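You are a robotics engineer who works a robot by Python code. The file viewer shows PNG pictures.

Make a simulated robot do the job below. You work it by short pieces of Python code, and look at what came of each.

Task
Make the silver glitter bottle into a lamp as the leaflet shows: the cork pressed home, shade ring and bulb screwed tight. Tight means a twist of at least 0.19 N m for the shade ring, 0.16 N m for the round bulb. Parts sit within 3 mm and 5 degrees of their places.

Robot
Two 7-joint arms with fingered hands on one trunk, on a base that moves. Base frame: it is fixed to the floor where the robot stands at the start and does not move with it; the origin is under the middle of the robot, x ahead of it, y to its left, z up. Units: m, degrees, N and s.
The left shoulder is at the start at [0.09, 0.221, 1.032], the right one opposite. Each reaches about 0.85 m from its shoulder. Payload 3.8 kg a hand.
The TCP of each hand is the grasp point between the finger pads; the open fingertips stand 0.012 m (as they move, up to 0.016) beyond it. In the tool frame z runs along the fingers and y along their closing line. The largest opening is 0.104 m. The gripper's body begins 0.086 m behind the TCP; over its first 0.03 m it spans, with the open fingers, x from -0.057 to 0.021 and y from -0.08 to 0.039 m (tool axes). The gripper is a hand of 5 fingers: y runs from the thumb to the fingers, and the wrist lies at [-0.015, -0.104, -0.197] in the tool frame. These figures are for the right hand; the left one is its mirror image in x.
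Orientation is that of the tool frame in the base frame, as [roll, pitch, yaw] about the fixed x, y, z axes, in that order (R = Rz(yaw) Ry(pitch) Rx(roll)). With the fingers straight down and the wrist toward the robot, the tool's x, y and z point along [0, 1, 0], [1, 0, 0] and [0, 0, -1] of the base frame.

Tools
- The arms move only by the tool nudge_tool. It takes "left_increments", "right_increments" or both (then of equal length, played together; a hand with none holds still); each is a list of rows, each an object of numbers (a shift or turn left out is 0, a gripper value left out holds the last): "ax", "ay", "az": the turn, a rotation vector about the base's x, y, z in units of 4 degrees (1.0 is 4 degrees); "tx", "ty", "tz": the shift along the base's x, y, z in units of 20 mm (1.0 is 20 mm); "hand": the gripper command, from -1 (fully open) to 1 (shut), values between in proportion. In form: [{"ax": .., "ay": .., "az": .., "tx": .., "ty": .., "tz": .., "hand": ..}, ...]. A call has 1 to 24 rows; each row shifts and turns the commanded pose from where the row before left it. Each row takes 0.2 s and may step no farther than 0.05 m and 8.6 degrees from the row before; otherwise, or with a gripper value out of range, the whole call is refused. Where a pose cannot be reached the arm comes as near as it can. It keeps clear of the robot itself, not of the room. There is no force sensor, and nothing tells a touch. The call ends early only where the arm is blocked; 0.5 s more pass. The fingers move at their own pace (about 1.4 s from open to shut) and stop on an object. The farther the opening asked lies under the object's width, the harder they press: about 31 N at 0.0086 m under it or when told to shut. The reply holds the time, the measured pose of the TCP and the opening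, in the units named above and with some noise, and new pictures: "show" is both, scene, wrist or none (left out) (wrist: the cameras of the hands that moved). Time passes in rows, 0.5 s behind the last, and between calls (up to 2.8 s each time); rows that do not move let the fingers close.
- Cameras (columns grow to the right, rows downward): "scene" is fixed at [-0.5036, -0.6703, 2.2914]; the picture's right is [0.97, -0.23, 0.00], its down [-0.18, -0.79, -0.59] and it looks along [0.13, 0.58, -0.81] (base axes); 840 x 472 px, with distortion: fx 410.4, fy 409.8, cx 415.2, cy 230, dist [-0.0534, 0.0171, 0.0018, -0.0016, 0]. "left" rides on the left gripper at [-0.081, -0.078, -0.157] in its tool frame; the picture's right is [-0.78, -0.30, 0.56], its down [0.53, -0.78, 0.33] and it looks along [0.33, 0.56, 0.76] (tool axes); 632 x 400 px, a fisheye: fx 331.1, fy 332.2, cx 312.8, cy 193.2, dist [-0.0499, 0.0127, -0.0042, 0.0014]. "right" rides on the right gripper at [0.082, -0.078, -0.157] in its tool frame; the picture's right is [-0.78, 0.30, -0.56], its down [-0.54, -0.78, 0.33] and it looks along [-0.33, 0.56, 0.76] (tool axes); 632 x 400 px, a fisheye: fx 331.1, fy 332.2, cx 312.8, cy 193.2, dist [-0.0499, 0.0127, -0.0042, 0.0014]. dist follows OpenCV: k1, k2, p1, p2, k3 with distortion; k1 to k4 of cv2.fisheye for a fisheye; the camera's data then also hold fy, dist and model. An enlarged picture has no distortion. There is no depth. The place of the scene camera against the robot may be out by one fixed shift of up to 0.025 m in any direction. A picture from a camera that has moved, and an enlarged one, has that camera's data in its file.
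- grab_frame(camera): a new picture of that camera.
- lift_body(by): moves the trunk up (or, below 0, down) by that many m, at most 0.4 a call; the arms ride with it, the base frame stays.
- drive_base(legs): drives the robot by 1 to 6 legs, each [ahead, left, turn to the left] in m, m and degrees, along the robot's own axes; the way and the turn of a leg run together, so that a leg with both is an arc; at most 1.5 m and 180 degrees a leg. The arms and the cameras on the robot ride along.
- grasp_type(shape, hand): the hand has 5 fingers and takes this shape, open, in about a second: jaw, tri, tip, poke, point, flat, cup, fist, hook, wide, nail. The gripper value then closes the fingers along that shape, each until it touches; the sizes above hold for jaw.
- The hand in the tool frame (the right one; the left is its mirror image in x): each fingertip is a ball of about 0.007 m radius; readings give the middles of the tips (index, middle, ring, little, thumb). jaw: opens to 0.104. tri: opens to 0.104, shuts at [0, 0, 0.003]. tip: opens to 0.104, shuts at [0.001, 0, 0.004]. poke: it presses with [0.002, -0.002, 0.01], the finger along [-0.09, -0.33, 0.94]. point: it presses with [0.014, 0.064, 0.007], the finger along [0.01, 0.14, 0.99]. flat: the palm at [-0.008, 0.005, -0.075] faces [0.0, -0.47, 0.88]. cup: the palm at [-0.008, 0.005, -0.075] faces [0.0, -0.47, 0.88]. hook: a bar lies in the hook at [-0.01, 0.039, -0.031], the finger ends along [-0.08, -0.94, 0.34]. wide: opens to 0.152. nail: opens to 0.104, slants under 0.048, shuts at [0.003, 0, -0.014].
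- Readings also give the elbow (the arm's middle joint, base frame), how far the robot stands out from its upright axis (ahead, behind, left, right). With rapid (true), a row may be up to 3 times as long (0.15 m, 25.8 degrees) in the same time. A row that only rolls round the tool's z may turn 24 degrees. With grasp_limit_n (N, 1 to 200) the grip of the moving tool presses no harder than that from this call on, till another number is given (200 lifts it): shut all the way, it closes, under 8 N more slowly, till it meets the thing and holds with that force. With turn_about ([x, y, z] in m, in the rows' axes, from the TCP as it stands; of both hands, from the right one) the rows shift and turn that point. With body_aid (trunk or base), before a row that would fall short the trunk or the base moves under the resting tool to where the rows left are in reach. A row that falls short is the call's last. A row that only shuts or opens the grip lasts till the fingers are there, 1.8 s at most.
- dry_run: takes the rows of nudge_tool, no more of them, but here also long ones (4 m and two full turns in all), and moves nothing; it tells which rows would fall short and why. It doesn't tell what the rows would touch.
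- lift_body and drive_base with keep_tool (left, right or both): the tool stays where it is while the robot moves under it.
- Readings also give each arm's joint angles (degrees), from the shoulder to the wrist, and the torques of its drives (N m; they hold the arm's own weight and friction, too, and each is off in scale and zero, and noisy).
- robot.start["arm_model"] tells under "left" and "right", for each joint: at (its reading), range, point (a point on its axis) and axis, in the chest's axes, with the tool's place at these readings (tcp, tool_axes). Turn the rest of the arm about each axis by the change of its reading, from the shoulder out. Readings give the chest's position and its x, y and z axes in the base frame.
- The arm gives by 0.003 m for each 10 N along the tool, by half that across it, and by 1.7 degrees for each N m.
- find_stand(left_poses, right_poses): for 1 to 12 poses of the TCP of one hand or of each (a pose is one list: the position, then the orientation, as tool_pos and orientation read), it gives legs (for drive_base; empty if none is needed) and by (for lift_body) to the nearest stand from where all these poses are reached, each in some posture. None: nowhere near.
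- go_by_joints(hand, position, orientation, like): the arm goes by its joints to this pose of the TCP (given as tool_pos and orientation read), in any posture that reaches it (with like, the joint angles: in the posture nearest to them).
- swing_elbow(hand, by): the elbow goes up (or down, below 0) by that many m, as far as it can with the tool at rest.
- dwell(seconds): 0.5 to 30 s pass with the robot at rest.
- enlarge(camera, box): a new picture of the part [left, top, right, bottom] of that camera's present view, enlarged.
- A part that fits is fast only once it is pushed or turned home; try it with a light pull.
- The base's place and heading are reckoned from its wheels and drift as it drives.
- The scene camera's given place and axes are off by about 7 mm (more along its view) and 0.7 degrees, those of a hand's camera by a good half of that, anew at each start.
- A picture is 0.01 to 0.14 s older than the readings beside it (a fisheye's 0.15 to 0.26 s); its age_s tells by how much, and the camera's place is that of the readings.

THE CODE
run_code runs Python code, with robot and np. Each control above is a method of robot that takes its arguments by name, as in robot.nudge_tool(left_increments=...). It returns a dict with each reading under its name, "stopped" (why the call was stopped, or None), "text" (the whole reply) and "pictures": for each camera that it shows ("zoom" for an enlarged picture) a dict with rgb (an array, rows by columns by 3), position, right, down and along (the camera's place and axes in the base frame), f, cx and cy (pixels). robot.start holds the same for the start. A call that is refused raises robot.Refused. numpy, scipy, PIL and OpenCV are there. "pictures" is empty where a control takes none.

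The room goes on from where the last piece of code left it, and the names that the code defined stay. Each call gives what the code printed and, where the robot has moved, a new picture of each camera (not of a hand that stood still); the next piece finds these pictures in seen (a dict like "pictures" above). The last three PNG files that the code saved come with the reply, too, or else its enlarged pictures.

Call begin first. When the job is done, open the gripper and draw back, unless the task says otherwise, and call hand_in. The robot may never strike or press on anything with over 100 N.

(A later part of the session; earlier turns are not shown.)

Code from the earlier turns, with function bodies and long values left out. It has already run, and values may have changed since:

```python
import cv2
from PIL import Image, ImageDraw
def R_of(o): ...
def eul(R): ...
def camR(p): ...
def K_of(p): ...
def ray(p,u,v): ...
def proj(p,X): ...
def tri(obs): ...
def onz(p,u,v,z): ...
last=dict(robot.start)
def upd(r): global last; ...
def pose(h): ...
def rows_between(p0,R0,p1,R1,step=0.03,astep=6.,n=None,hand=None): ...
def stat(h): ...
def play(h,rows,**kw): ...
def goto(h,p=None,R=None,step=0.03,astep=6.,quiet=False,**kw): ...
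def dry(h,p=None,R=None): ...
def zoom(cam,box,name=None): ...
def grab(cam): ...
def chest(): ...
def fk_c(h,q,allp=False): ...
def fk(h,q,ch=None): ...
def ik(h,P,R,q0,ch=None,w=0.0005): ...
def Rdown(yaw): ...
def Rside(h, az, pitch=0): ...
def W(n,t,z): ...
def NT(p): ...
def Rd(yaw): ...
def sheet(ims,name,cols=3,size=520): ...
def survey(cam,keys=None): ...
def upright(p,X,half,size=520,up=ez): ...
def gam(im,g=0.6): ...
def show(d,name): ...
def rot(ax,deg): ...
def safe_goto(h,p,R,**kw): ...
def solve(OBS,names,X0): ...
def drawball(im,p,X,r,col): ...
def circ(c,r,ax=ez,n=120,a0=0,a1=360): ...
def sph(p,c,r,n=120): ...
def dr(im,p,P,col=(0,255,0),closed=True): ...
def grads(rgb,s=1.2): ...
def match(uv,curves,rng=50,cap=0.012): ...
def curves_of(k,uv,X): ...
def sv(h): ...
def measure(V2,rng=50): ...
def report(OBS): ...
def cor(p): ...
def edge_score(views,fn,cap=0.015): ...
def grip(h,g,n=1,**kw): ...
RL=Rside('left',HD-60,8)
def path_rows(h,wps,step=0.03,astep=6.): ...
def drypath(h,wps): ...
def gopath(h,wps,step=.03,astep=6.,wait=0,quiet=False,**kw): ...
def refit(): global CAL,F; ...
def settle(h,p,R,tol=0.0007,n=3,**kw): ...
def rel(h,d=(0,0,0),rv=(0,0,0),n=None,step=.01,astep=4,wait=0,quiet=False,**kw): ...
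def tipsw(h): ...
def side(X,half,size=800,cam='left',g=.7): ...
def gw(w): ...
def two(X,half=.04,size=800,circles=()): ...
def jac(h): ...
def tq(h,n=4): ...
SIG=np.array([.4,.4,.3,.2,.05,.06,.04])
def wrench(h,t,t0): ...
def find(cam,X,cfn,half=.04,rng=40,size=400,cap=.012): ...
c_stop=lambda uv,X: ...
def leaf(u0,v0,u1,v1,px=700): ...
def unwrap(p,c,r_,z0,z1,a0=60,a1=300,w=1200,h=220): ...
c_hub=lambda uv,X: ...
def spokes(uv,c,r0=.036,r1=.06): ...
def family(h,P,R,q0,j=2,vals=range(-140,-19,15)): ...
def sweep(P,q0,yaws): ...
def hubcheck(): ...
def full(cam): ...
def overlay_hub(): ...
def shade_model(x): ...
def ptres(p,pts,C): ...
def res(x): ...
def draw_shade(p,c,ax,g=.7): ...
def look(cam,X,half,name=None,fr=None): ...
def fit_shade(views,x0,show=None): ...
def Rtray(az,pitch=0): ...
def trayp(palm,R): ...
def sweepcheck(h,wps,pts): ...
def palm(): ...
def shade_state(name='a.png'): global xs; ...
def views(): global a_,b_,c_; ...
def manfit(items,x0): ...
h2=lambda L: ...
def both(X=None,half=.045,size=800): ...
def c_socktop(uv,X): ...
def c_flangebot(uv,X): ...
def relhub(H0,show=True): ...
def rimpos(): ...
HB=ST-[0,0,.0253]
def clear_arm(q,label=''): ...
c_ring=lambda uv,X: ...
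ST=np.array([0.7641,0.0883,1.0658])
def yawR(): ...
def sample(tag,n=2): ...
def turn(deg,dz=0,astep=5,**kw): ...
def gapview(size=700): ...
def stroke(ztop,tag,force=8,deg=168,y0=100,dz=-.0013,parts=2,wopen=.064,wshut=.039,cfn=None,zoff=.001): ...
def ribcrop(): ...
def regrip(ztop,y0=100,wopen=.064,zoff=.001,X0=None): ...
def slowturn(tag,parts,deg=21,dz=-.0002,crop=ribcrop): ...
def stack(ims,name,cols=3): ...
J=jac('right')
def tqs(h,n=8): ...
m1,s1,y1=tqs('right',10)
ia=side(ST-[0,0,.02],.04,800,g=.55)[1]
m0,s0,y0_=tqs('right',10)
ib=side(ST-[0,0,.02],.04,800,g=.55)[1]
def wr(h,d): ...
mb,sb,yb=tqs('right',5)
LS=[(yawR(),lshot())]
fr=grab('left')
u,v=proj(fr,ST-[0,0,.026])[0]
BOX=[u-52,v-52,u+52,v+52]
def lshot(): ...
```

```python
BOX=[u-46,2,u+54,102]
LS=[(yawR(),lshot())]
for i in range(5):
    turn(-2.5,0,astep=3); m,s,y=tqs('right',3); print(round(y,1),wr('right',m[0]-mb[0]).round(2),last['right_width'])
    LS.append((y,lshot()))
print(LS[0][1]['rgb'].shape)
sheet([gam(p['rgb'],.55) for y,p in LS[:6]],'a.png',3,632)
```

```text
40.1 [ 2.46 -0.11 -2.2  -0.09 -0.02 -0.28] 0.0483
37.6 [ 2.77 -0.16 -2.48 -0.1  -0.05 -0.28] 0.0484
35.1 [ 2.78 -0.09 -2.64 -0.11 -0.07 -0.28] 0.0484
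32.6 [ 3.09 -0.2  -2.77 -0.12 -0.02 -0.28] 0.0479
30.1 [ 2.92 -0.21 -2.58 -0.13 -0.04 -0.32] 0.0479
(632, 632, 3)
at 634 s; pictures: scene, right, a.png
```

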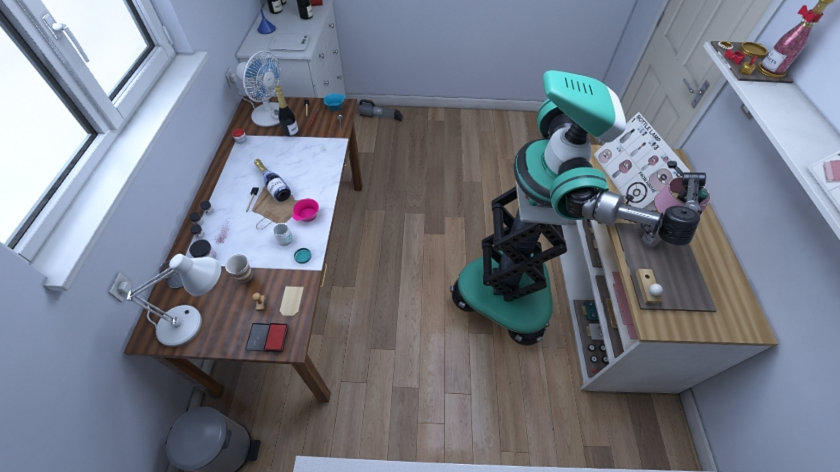

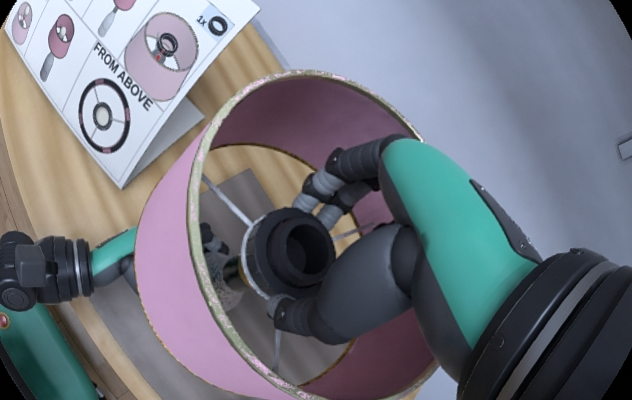

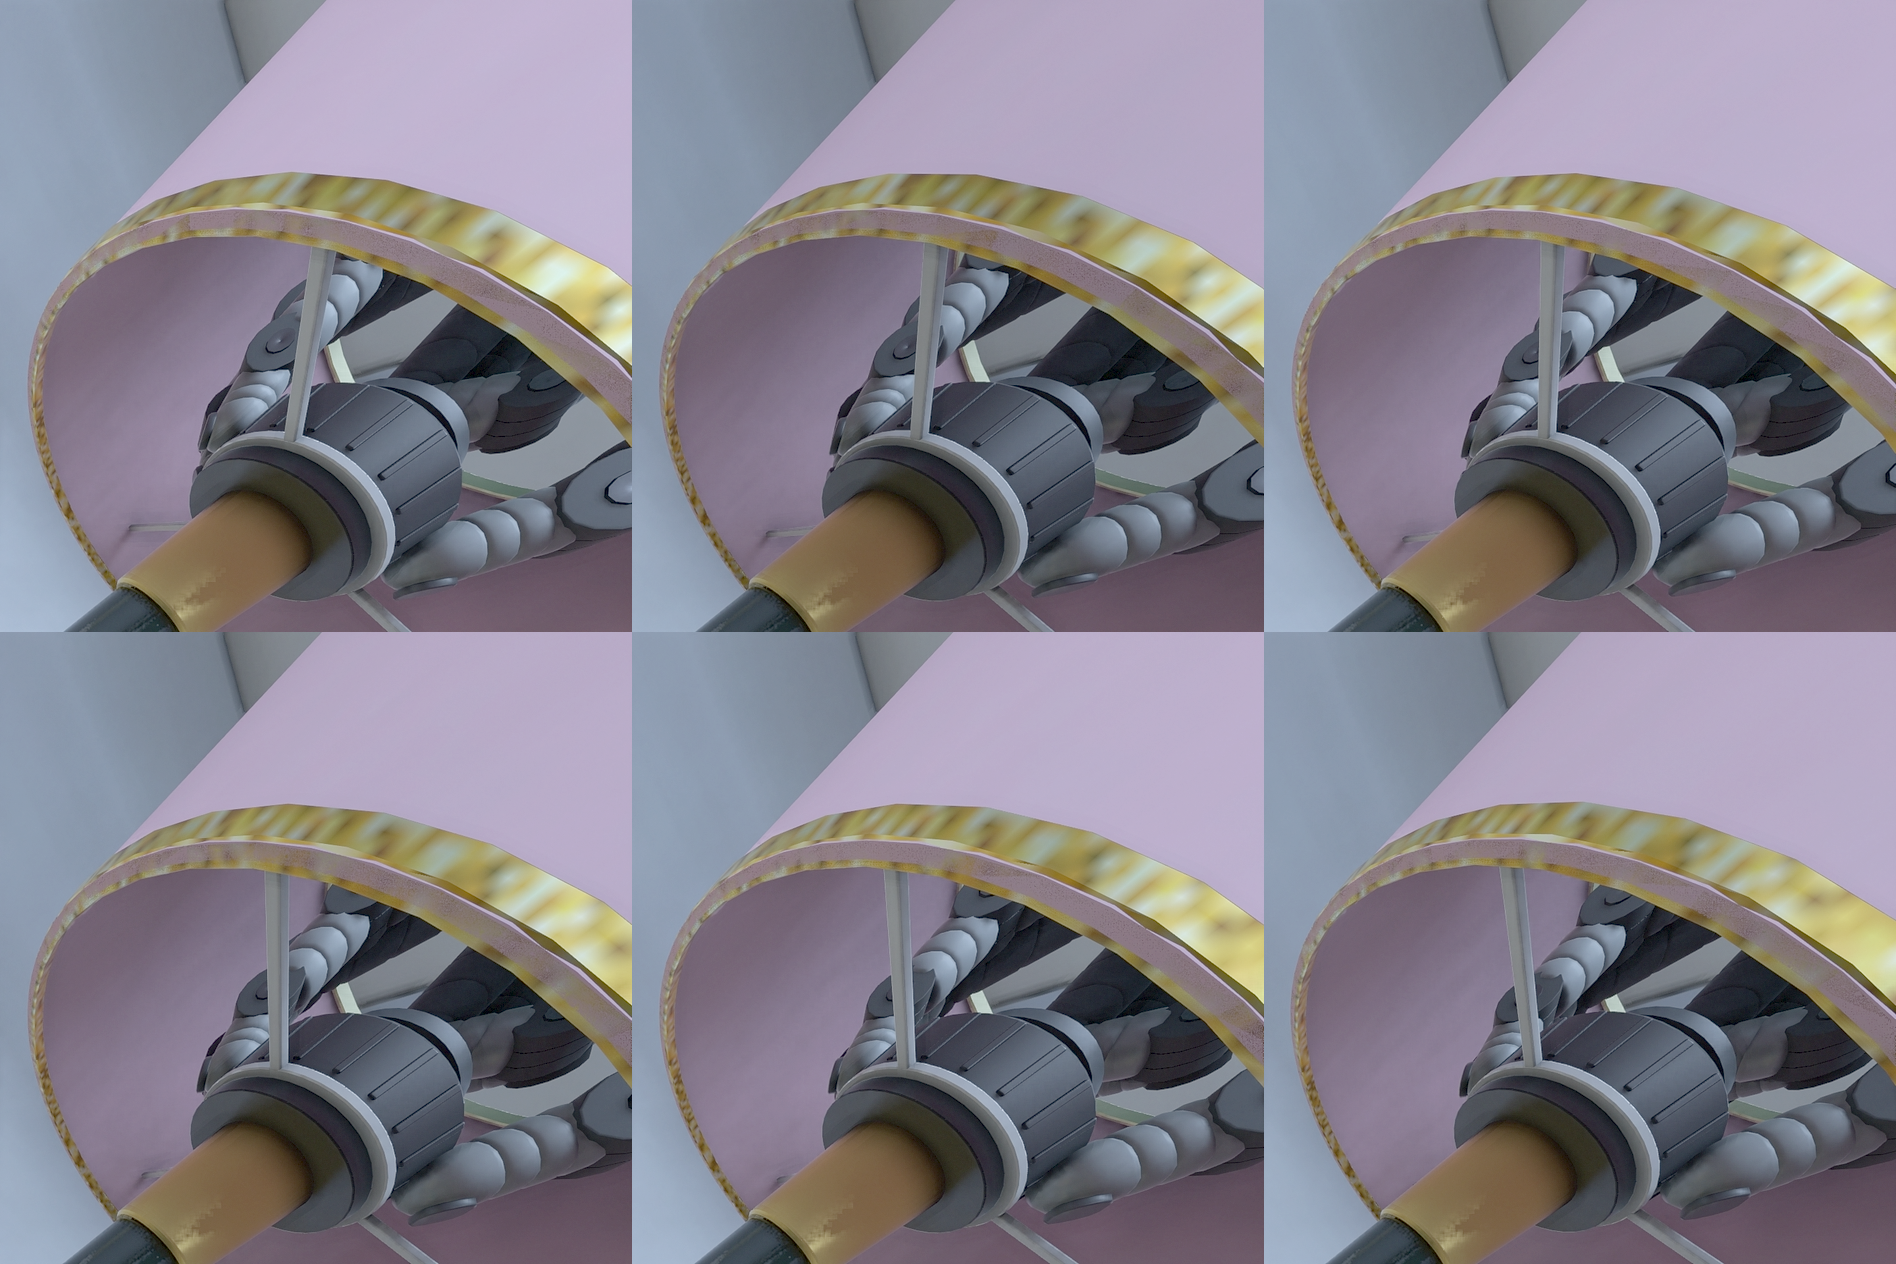

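```python
ims=[]
for y,p in LS:
    c=p['rgb'][420:620,170:420].astype(float); c=(np.clip((c-10)/110,0,1)**.7*255).astype(np.uint8)
    ims.append(cv2.resize(c,None,fx=2.5,fy=2.5,interpolation=cv2.INTER_CUBIC))
Image.fromarray(np.vstack([np.hstack(ims[:3]),np.hstack(ims[3:])])).save('a.png')
p=LS[0][1]; print({k:p[k] for k in p if k!='rgb'})
try:
    import matplotlib; print('mpl ok')
except Exception as e: print(e)
```

```text
{'position': array([0.6549, 0.2073, 0.9616]), 'right': array([-0.1368, -0.713 ,  0.6877]), 'down': array([-0.6965, -0.4244, -0.5786]), 'along': array([ 0.7045, -0.5581, -0.4386]), 'f': 349.9, 'cx': -118.5, 'cy': 750.1, 'age_s': 0.222}
No module named 'matplotlib'
at 634 s; pictures: a.png
```

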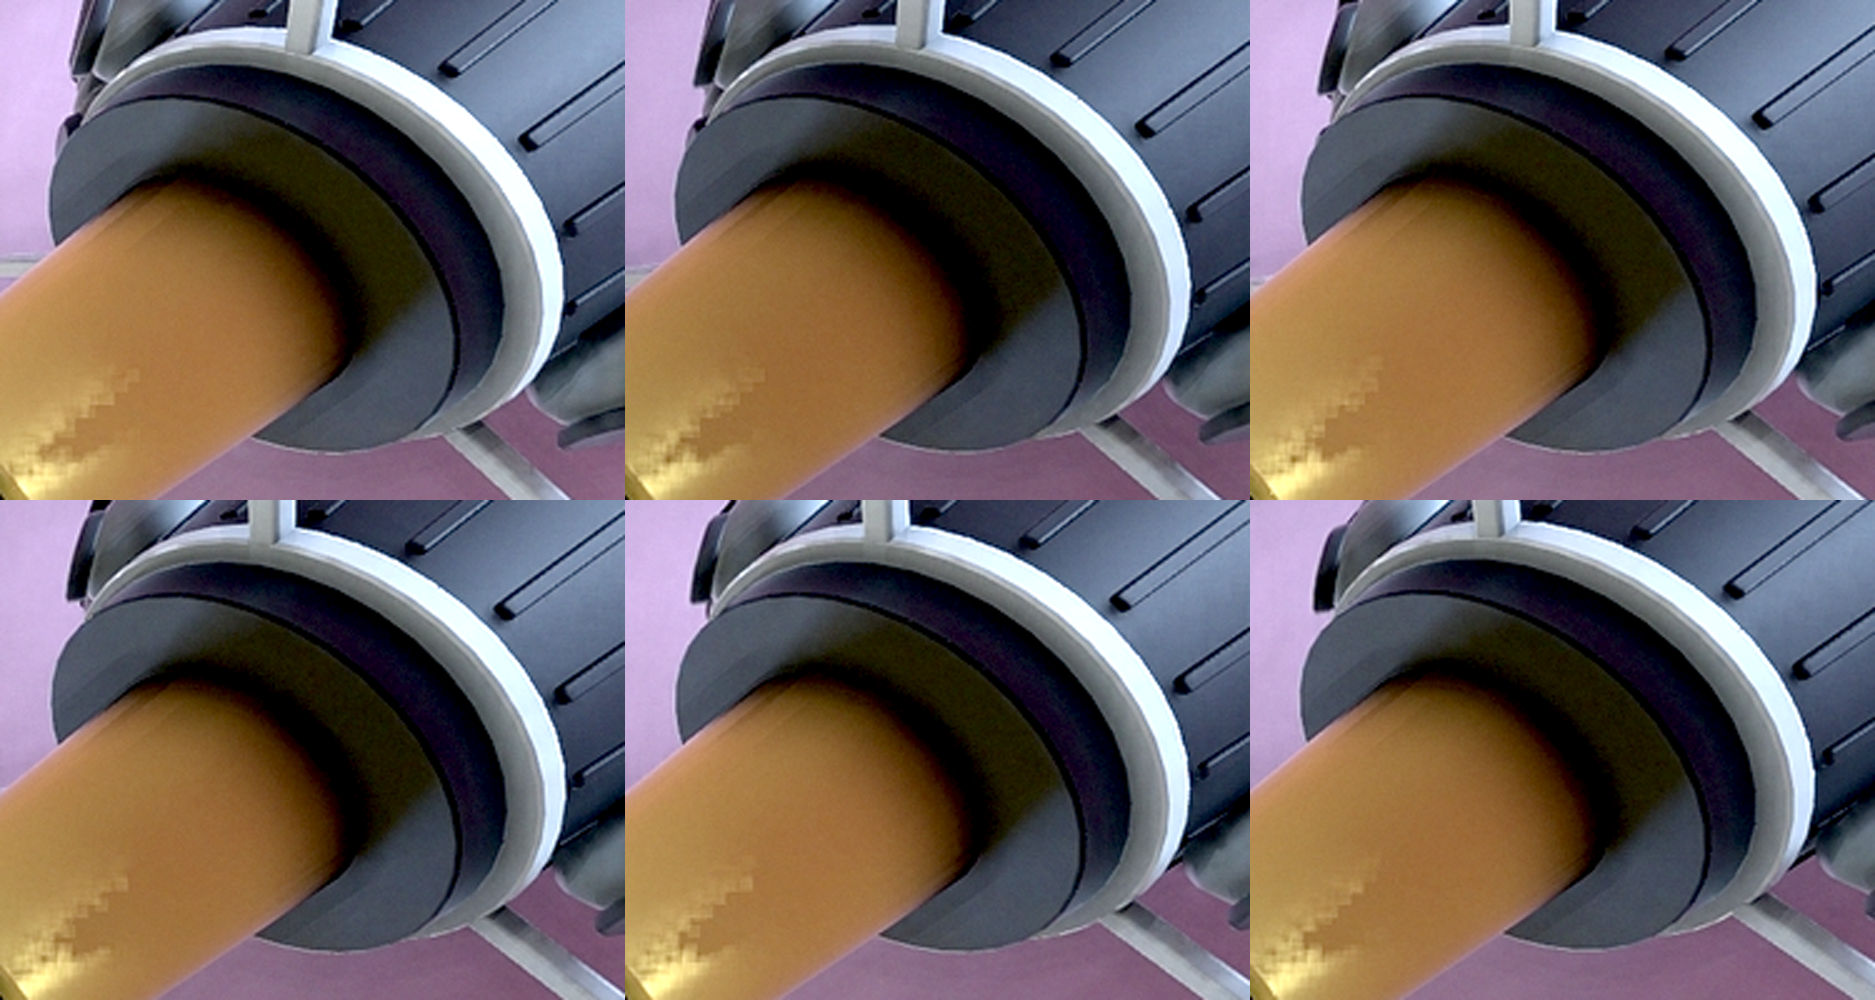

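```python
fr=grab('left')
A=np.radians(np.arange(0,360,5)); Pc=np.array([ST[0],ST[1],1.034])
q=proj(fr,Pc+.026*np.c_[np.cos(A),np.sin(A),0*A]); print(q.min(0),q.max(0))
BOX=[q[:,0].min(),q[:,1].min()+3,q[:,0].max()-3,q[:,1].max()]
p=zoom('left',BOX); print(p['rgb'].shape,p['f'])
Image.fromarray(gam(p['rgb'],.55)).save('a.png')
ph=zoom('right',[270,215,345,290]); print(ph['f']); Image.fromarray(gam(ph['rgb'],.4)).save('b.png')
```

```text
[525.2728   8.5616] [597.0368  96.8747]
(632, 632, 3) 922.1
2357.6
at 634 s; pictures: a.png, b.png
```

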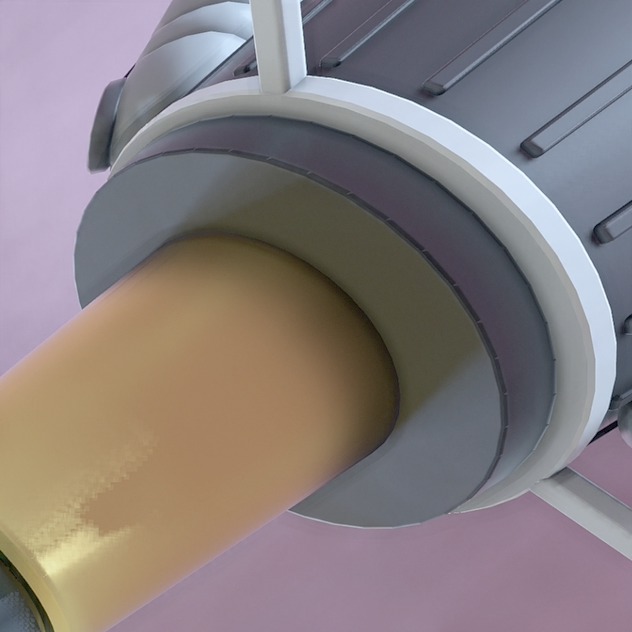

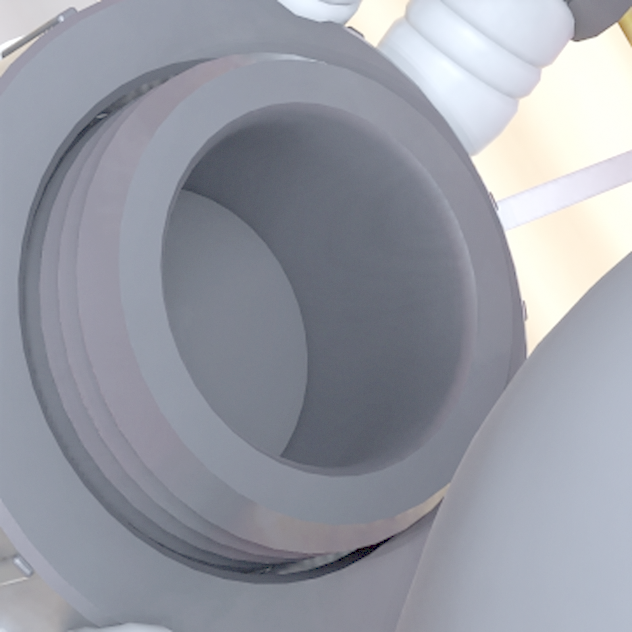

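```python
def fshot():
    p=zoom('left',BOX); c=p['rgb'][150:500,300:630].astype(float); g=c.mean(2); 
    c=(np.clip((c-np.percentile(g,1))/70,0,1)**.8*255).astype(np.uint8)
    return cv2.resize(c,None,fx=1.9,fy=1.9,interpolation=cv2.INTER_CUBIC)
ims=[fshot()]
for i in range(5):
    turn(-2.5,0,astep=3); m,s,y=tqs('right',2); print(round(y,1),wr('right',m[0]-mb[0]).round(2),last['right_width'])
    ims.append(fshot())
Image.fromarray(np.vstack([np.hstack(ims[:3]),np.hstack(ims[3:])])).save('a.png')
print('spokes',spokes(cor(look('right',HB,.07)),HB,.036,.055))
```

```text
27.7 [ 3.06 -0.58 -2.55 -0.14 -0.09 -0.3 ] 0.0479
25.0 [ 2.77 -0.8  -2.62 -0.17 -0.1  -0.35] 0.0483
22.6 [ 2.65 -1.15 -2.53 -0.17 -0.06 -0.37] 0.0483
20.1 [ 2.85 -1.59 -2.95 -0.18 -0.06 -0.32] 0.0481
17.4 [ 3.24 -1.51 -4.1  -0.23 -0.07 -0.38] 0.0477
spokes 95.0
at 642 s; pictures: scene, right, a.png
```

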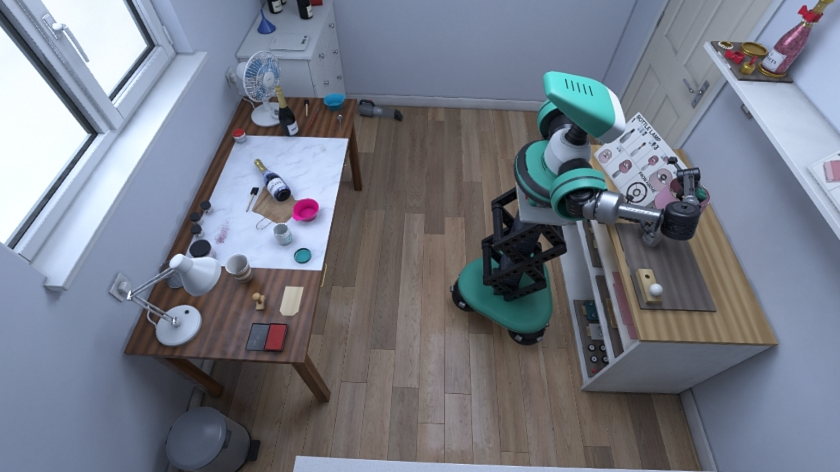

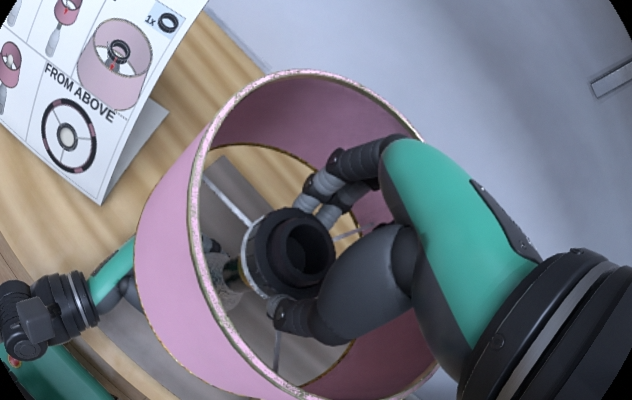

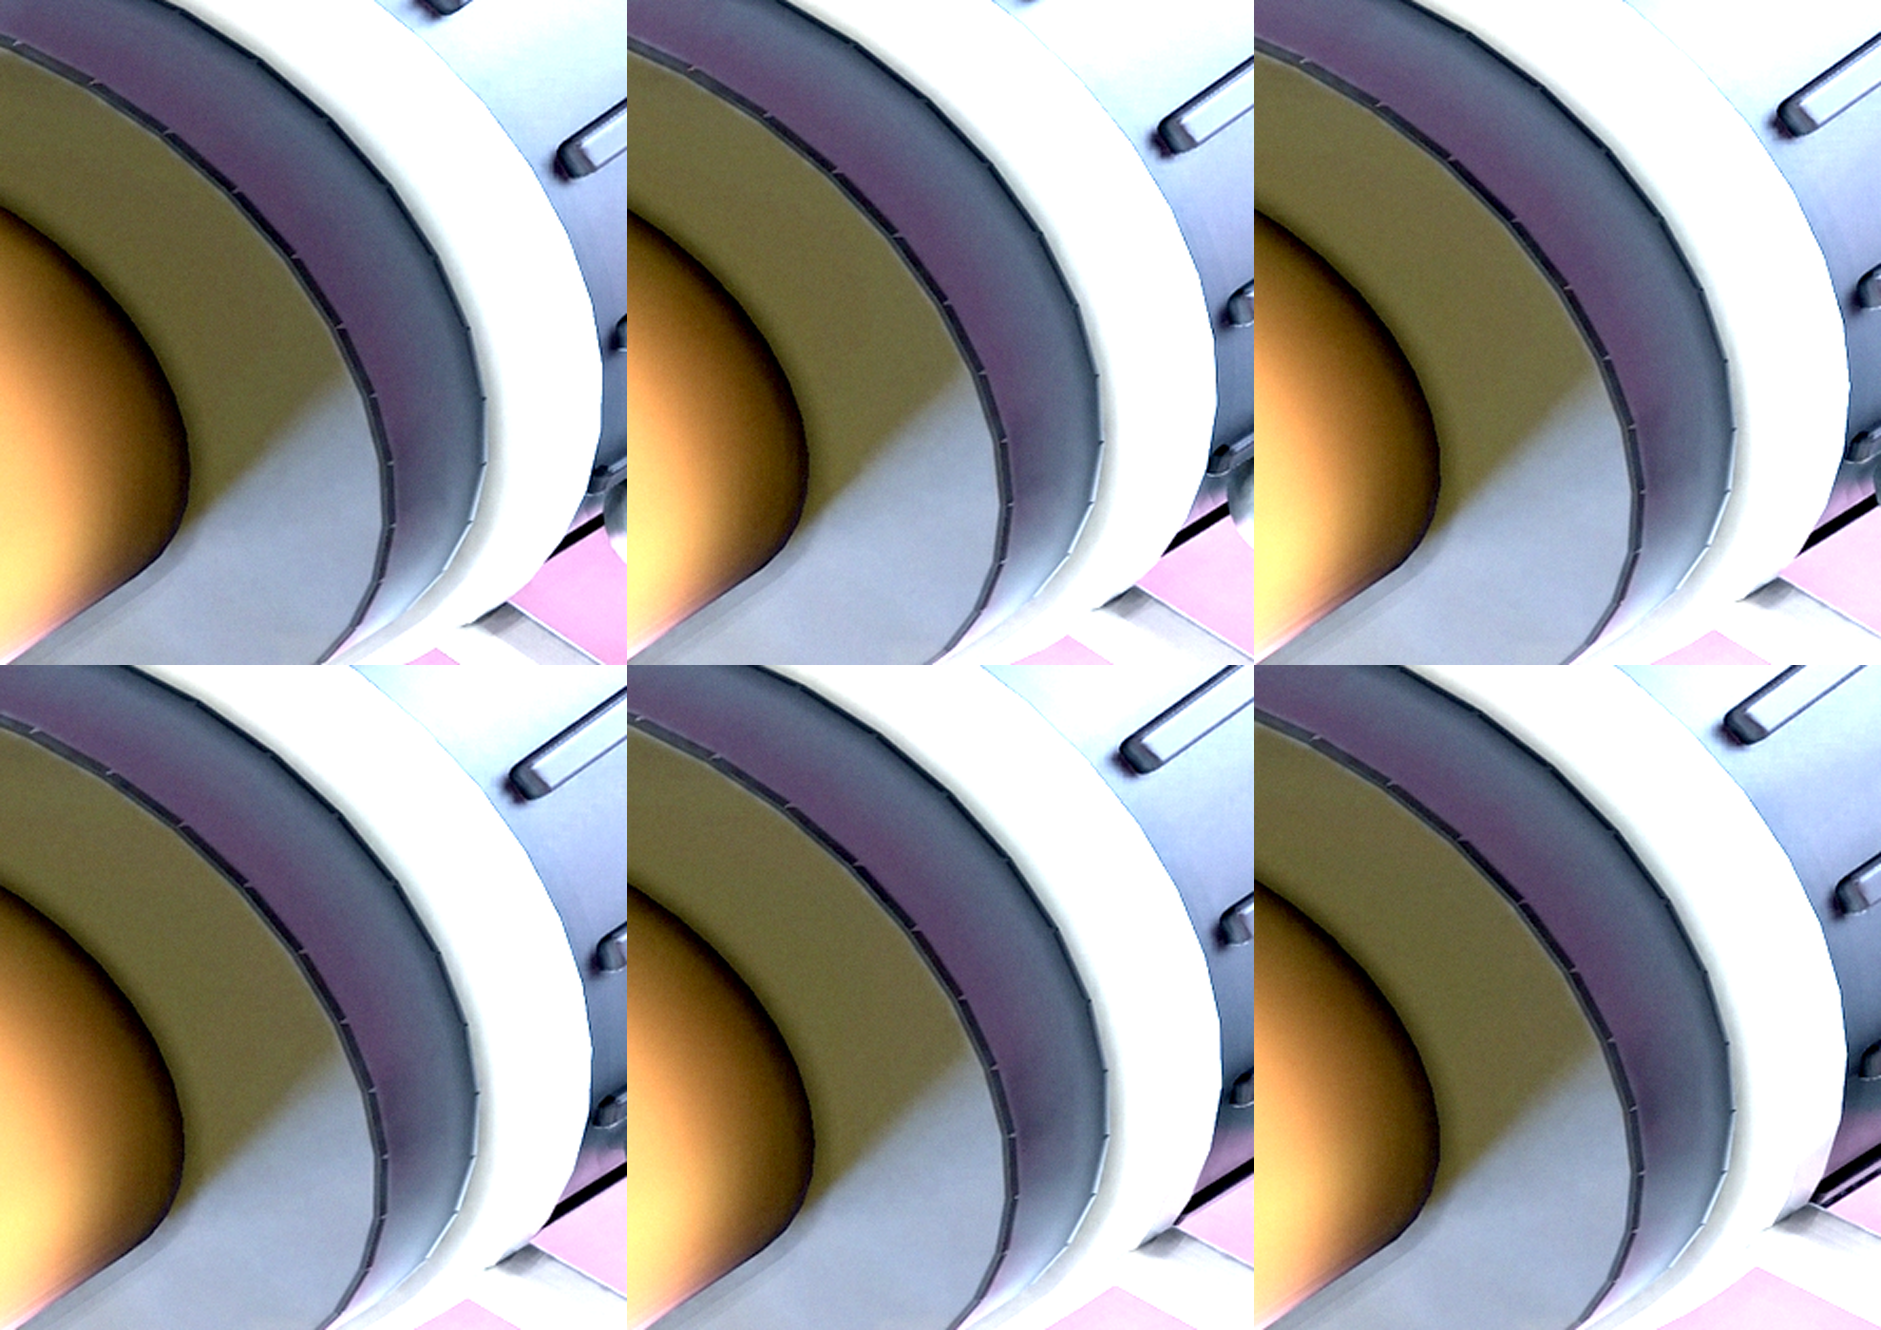

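```python
G=[]
for i in range(4):
    turn(-8,0,astep=4); m,s,y=tqs('right',5); G.append((y,m,jac('right'))); print(round(y,1),m[0].round(2),m[1].round(2),last['right_width'])
print('spokes',spokes(cor(look('right',HB,.07)),HB,.036,.055))
grip('right',gw(.066),n=1); mo,so,yo=tqs('right',6); print('release diff',wr('right',G[-1][1][0]-mo[0]).round(3),wr('left',G[-1][1][1]-mo[1]).round(3),yo-G[-1][0])
turn(42,0,astep=6); turn(-10,0,astep=4)
for i in range(4):
    turn(-8,0,astep=4); m,s,y=tqs('right',5); print(round(y,1),m[0].round(2),'R',wr('right',G[i][1][0]-m[0]).round(3),'L',wr('left',G[i][1][1]-m[1]).round(3))
print('spokes',spokes(cor(look('right',HB,.07)),HB,.036,.055))
```

```text
9.4 [11.65 -0.06  7.72 -1.96 -0.57  0.23  0.1 ] [ 8.56 -4.05 -0.16  6.97  0.07  0.89  0.19] 0.048
1.4 [11.82  0.33  7.78 -2.13 -0.72  0.19  0.13] [ 7.95 -3.93  0.01  6.96  0.04  0.73  0.16] 0.0481
-6.7 [11.93  0.72  7.43 -2.41 -0.81 -0.03  0.14] [ 7.83 -3.66 -0.18  6.7  -0.04  0.69  0.14] 0.0481
-14.7 [11.95  0.24  7.31 -2.29 -0.74 -0.01  0.16] [ 8.32 -4.13 -0.08  6.94 -0.05  0.81  0.08] 0.0478
spokes 65.5
release diff [ 1.856  0.292 -1.597 -0.047 -0.026 -0.179] [-1.564 -1.071  0.327  0.107 -0.114  0.133] -0.1993367634887857
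9.1 [12.13 -0.2   8.31 -1.58 -0.54  0.32 -0.05] R [ 1.228 -0.099 -1.523 -0.    -0.001 -0.178] L [-1.925 -1.041  0.11   0.052 -0.066  0.474]
1.3 [11.93 -0.08  8.25 -1.69 -0.58  0.17 -0.02] R [ 1.737 -0.105 -1.249  0.011 -0.03  -0.148] L [-1.74   0.735 -0.414  0.06  -0.036 -0.042]
-6.7 [12.13  0.33  7.89 -1.68 -0.61  0.02 -0.03] R [ 2.035 -0.463 -1.233 -0.003 -0.007 -0.182] L [-2.154  1.241 -0.984  0.061 -0.087 -0.049]
-14.9 [12.13  0.52  7.79 -1.79 -0.62 -0.11 -0.03] R [ 2.024  0.26  -1.515 -0.028 -0.003 -0.187] L [-1.794 -0.675 -1.081  0.101 -0.11   0.328]
spokes 68.0
at 677 s; pictures: scene, right, 1200_zoom.png, 1235_zoom.png
```

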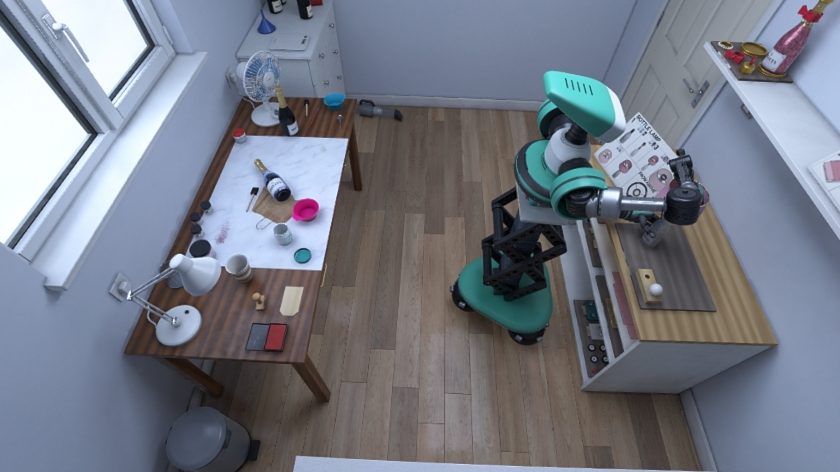

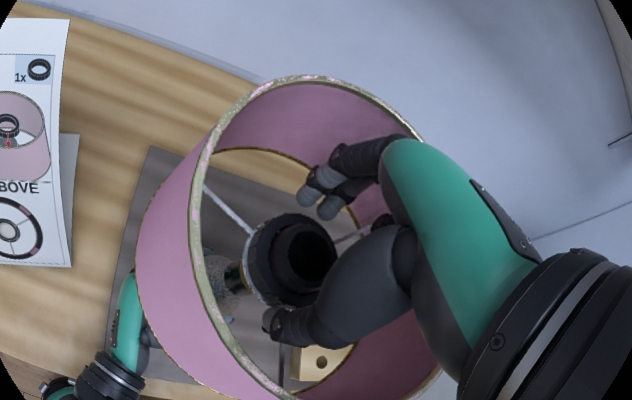

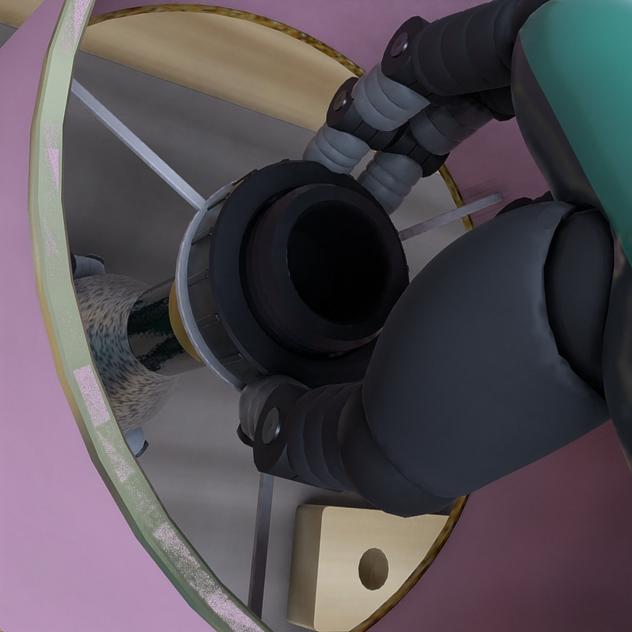

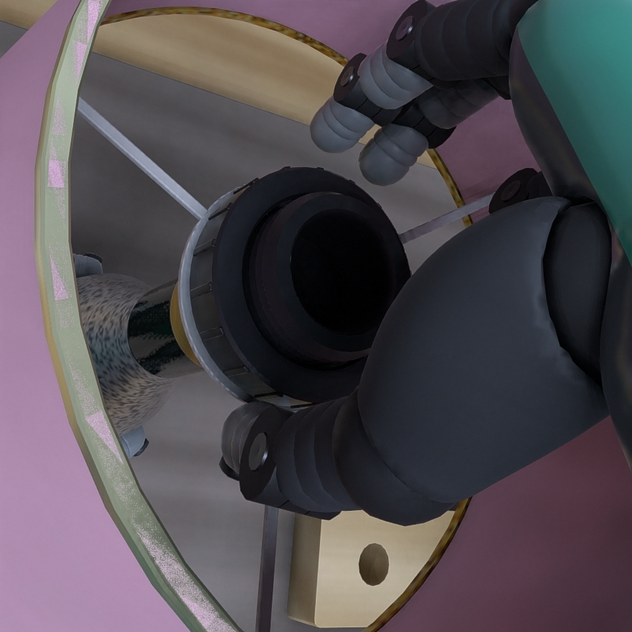

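```python
z=look('scene',ST-[0,0,.2],.12,'sc.png')
print(np.round(RL,3))
tpL,tRL=pose('left'); print(tpL,np.round(tRL,3))
def RLt(tilt):
    zh=np.array([RL[0,2],RL[1,2],0]); zh/=np.linalg.norm(zh); a=np.radians(tilt)
    z=np.cos(a)*zh+np.sin(a)*np.array([0,0,1]); y=RL[:,1].copy(); y[2]=0; y-=zh*(y@zh); y/=np.linalg.norm(y)
    return np.c_[np.cross(y,z),y,z]
print(np.round(RLt(25),3))
AX=np.array([.7635,.0895,0])
print(drypath('left',[(tpL+[0,0,.05],RL),(np.r_[tpL[:2],.97],RLt(25)),(np.r_[AX[:2],1.013],RLt(25))]))
```

```text
[[-0.033  0.972  0.233]
 [ 0.135  0.235 -0.963]
 [-0.99   0.    -0.139]]
[0.7655 0.0839 0.8569] [[-0.028  0.972  0.235]
 [ 0.14   0.236 -0.962]
 [-0.99   0.006 -0.143]]
[[ 0.099  0.972  0.213]
 [-0.411  0.235 -0.881]
 [-0.906  0.     0.423]]
every row is in reach
left fingertips at the last pose, as now bent (base frame): [[0.796, 0.098, 1.021], [0.799, 0.091, 1.005], [0.801, 0.088, 0.989], [0.799, 0.092, 0.97], [0.726, 0.08, 1.016]]
at 677 s; pictures: scene, sc.png
```

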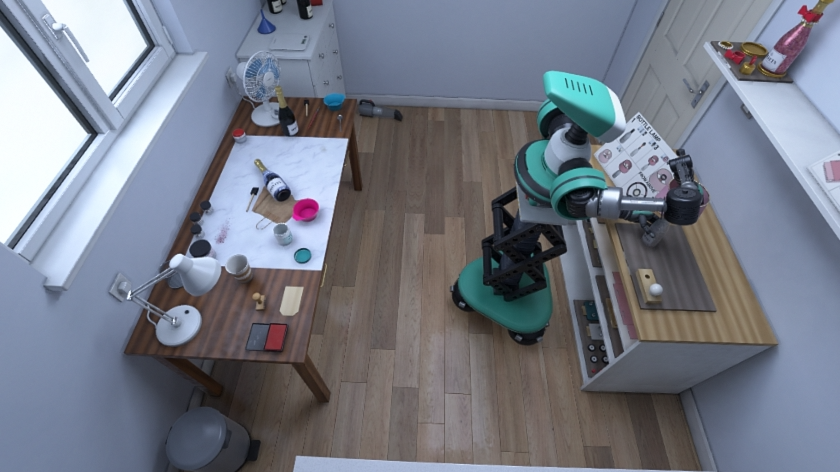

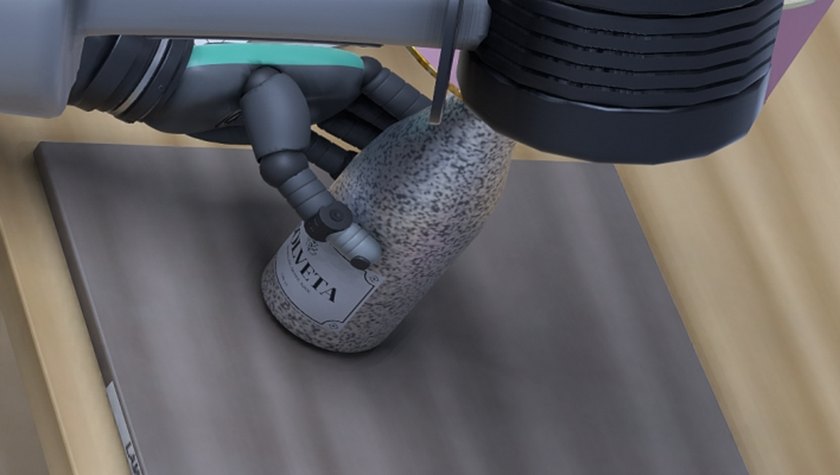

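```python
uv,im=side(ST-[0,0,.05],.04,900,g=.6)
a=np.array([ST[0],ST[1],0])
for z_,r_,c_ in [(1.003,.0166,(0,255,0)),(1.033,.0166,(255,255,0)),(1.033,.025,(0,255,255)),(1.018,.089,(255,0,0)),(1.0658,.0185,(255,0,255)),(.98,.015,(0,0,255))]:
    dr(im,uv,circ(a+[0,0,z_],r_),c_)
Image.fromarray(im).save('a.png'); print(uv['position'])
ref_gap=side(ST-[0,0,.063],.025,800,g=.6)[1]; Image.fromarray(ref_gap).save('b.png')
```

```text
[0.6543 0.2077 0.9611]
at 677 s; pictures: a.png, b.png
```

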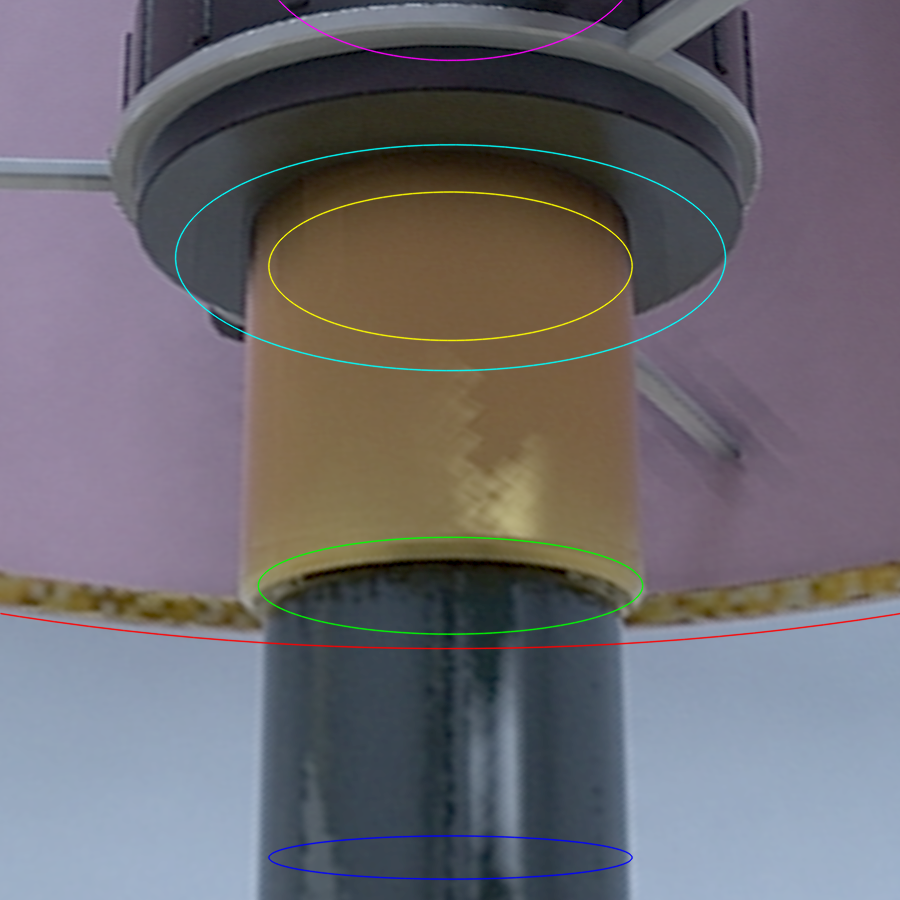

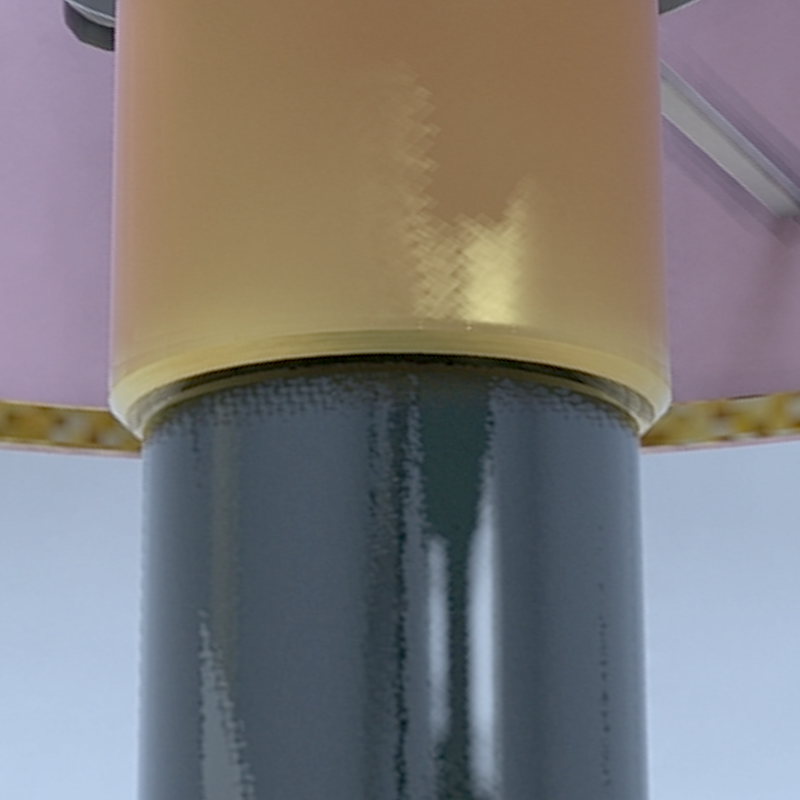

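```python
grip('left',gw(.068)); upd(robot.dwell(seconds=.5)); grip('left',-.8)
tpL,_=pose('left'); zh=np.array([RL[0,2],RL[1,2],0]); zh/=np.linalg.norm(zh)
gopath('left',[(tpL+[0,0,.04]-zh*.01,RL),(np.r_[AX[:2],.975]-zh*.015,RLt(25))],step=.015,astep=4,wait=.8)
print(tipsw('left'))
uv,im=side(ST-[0,0,.065],.08,900,g=.6)
for z_,r_,c_ in [(1.002,.0172,(0,255,0)),(1.0355,.027,(0,255,255)),(1.018,.089,(255,0,0))]:
    dr(im,uv,circ(a+[0,0,z_],r_),c_)
Image.fromarray(im).save('a.png')
z=look('scene',ST-[0,0,.1],.2,'sc.png')
```

```text
left pos [0.7575 0.1055 0.9757] ori [0.3, 64.9, -76.2] w 0.0917 q [10.9, 13.1, -41.3, 81.6, 44.9, 34.9, 74.7] tq [10.3, -2.3, 2.37, 6.76, -0.37, 0.86, 0.11] t 683.0
[[0.8103 0.1171 0.9829]
 [0.8122 0.1098 0.9671]
 [0.8125 0.1058 0.9513]
 [0.8098 0.1139 0.9315]
 [0.705  0.0892 0.9769]]
at 683 s; pictures: scene, left, a.png, sc.png
```

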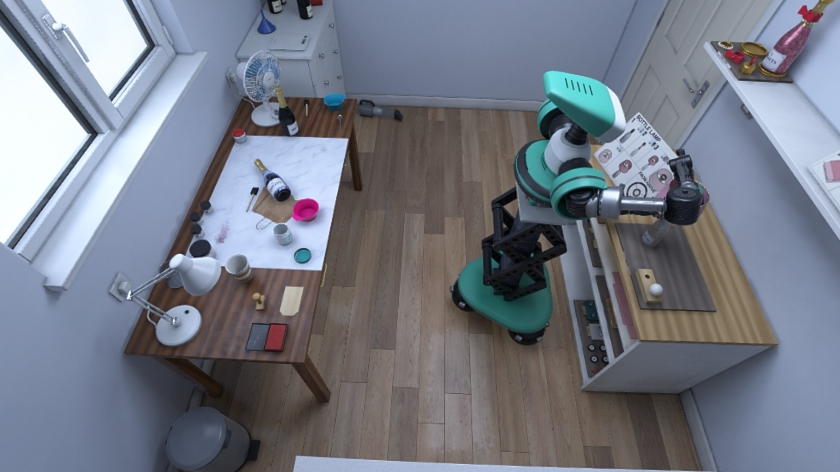

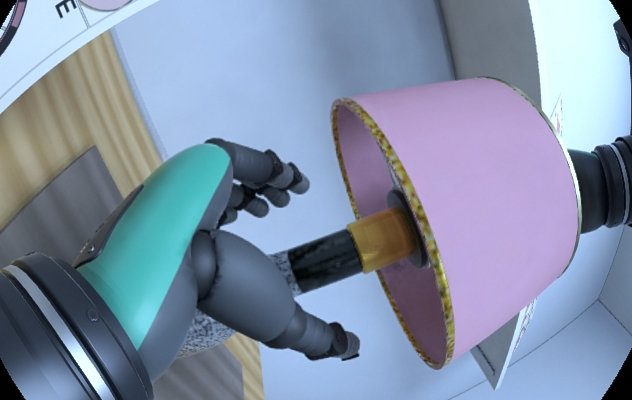

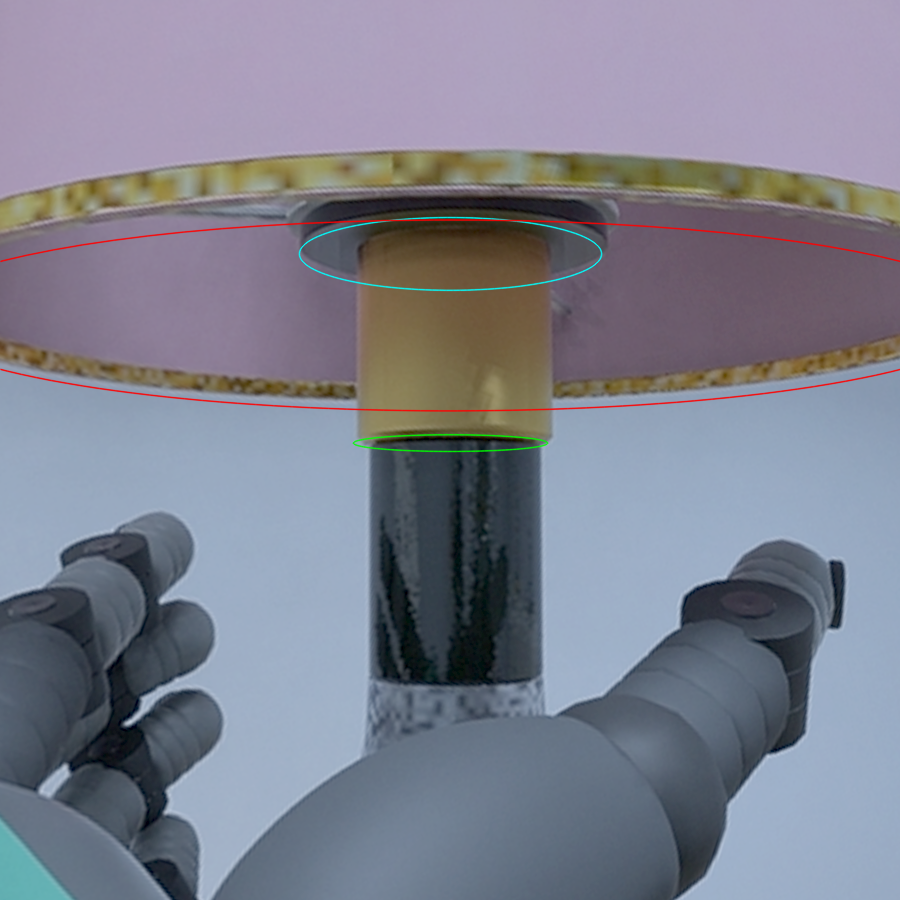

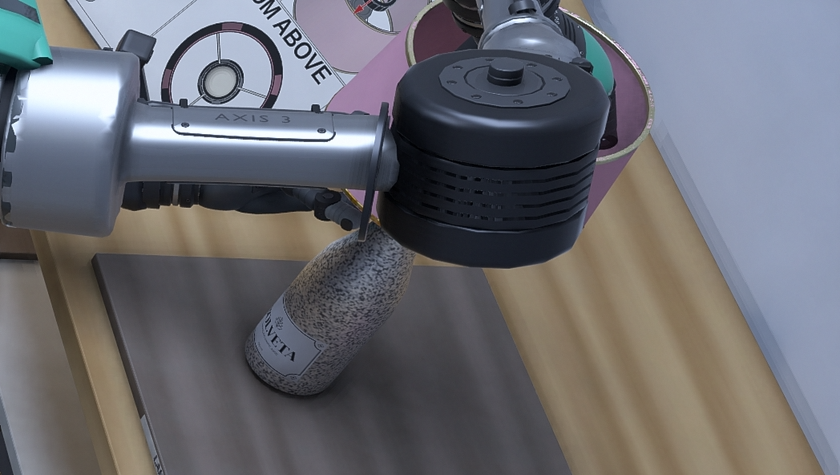

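```python
o,im=find('right',ST,c_stop,half=.045,size=500); X=onz(*o,ST[2]); print('socket',X)
AX=np.array([X[0],X[1],0])*.6+.4*np.array([.7634,.0878,0]); print(AX)
grip('left',gw(.056),grasp_limit_n=10)
gopath('left',[(AX+[0,0,.985]+zh*.002,RLt(25)),(AX+[0,0,1.005]+zh*.002,RLt(25))],step=.008,astep=4,wait=.8)
settle('left',AX+[0,0,1.005]+zh*.002,RLt(25)); upd(robot.dwell(seconds=.6))
print(tipsw('left')-AX)
uv,im=side(ST-[0,0,.06],.07,900,g=.6)
for z_,r_,c_ in [(1.002,.0172,(0,255,0)),(1.0355,.027,(0,255,255))]:
    dr(im,uv,circ(AX+[0,0,z_],r_),c_)
uvr,imr=side(ST-[0,0,.03],.075,900,'right',.6)
sheet([im,imr],'a.png',2,900)
```

```text
socket [0.7616 0.0906 1.0658]
[0.7623 0.0895 0.    ]
left pos [0.7632 0.0865 1.0069] ori [0.3, 64.9, -76.2] w 0.0559 q [11.6, 10.1, -39.0, 84.3, 46.2, 29.7, 70.7] tq [10.72, -2.13, 2.06, 6.61, -0.41, 0.87, -0.01] t 686.6
left pos [0.7635 0.086  1.0027] ori [0.4, 64.9, -76.2] w 0.0559 q [11.6, 10.0, -39.2, 83.9, 46.0, 30.0, 70.8] tq [10.54, -2.86, 1.71, 6.71, -0.38, 0.98, 0.08] t 688.1
[[ 0.0355  0.0039  1.0098]
 [ 0.0378 -0.0029  0.994 ]
 [ 0.0382 -0.006   0.9783]
 [ 0.0397 -0.0004  0.9597]
 [-0.0317 -0.0139  1.0041]]
at 689 s; pictures: scene, left, a.png
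```

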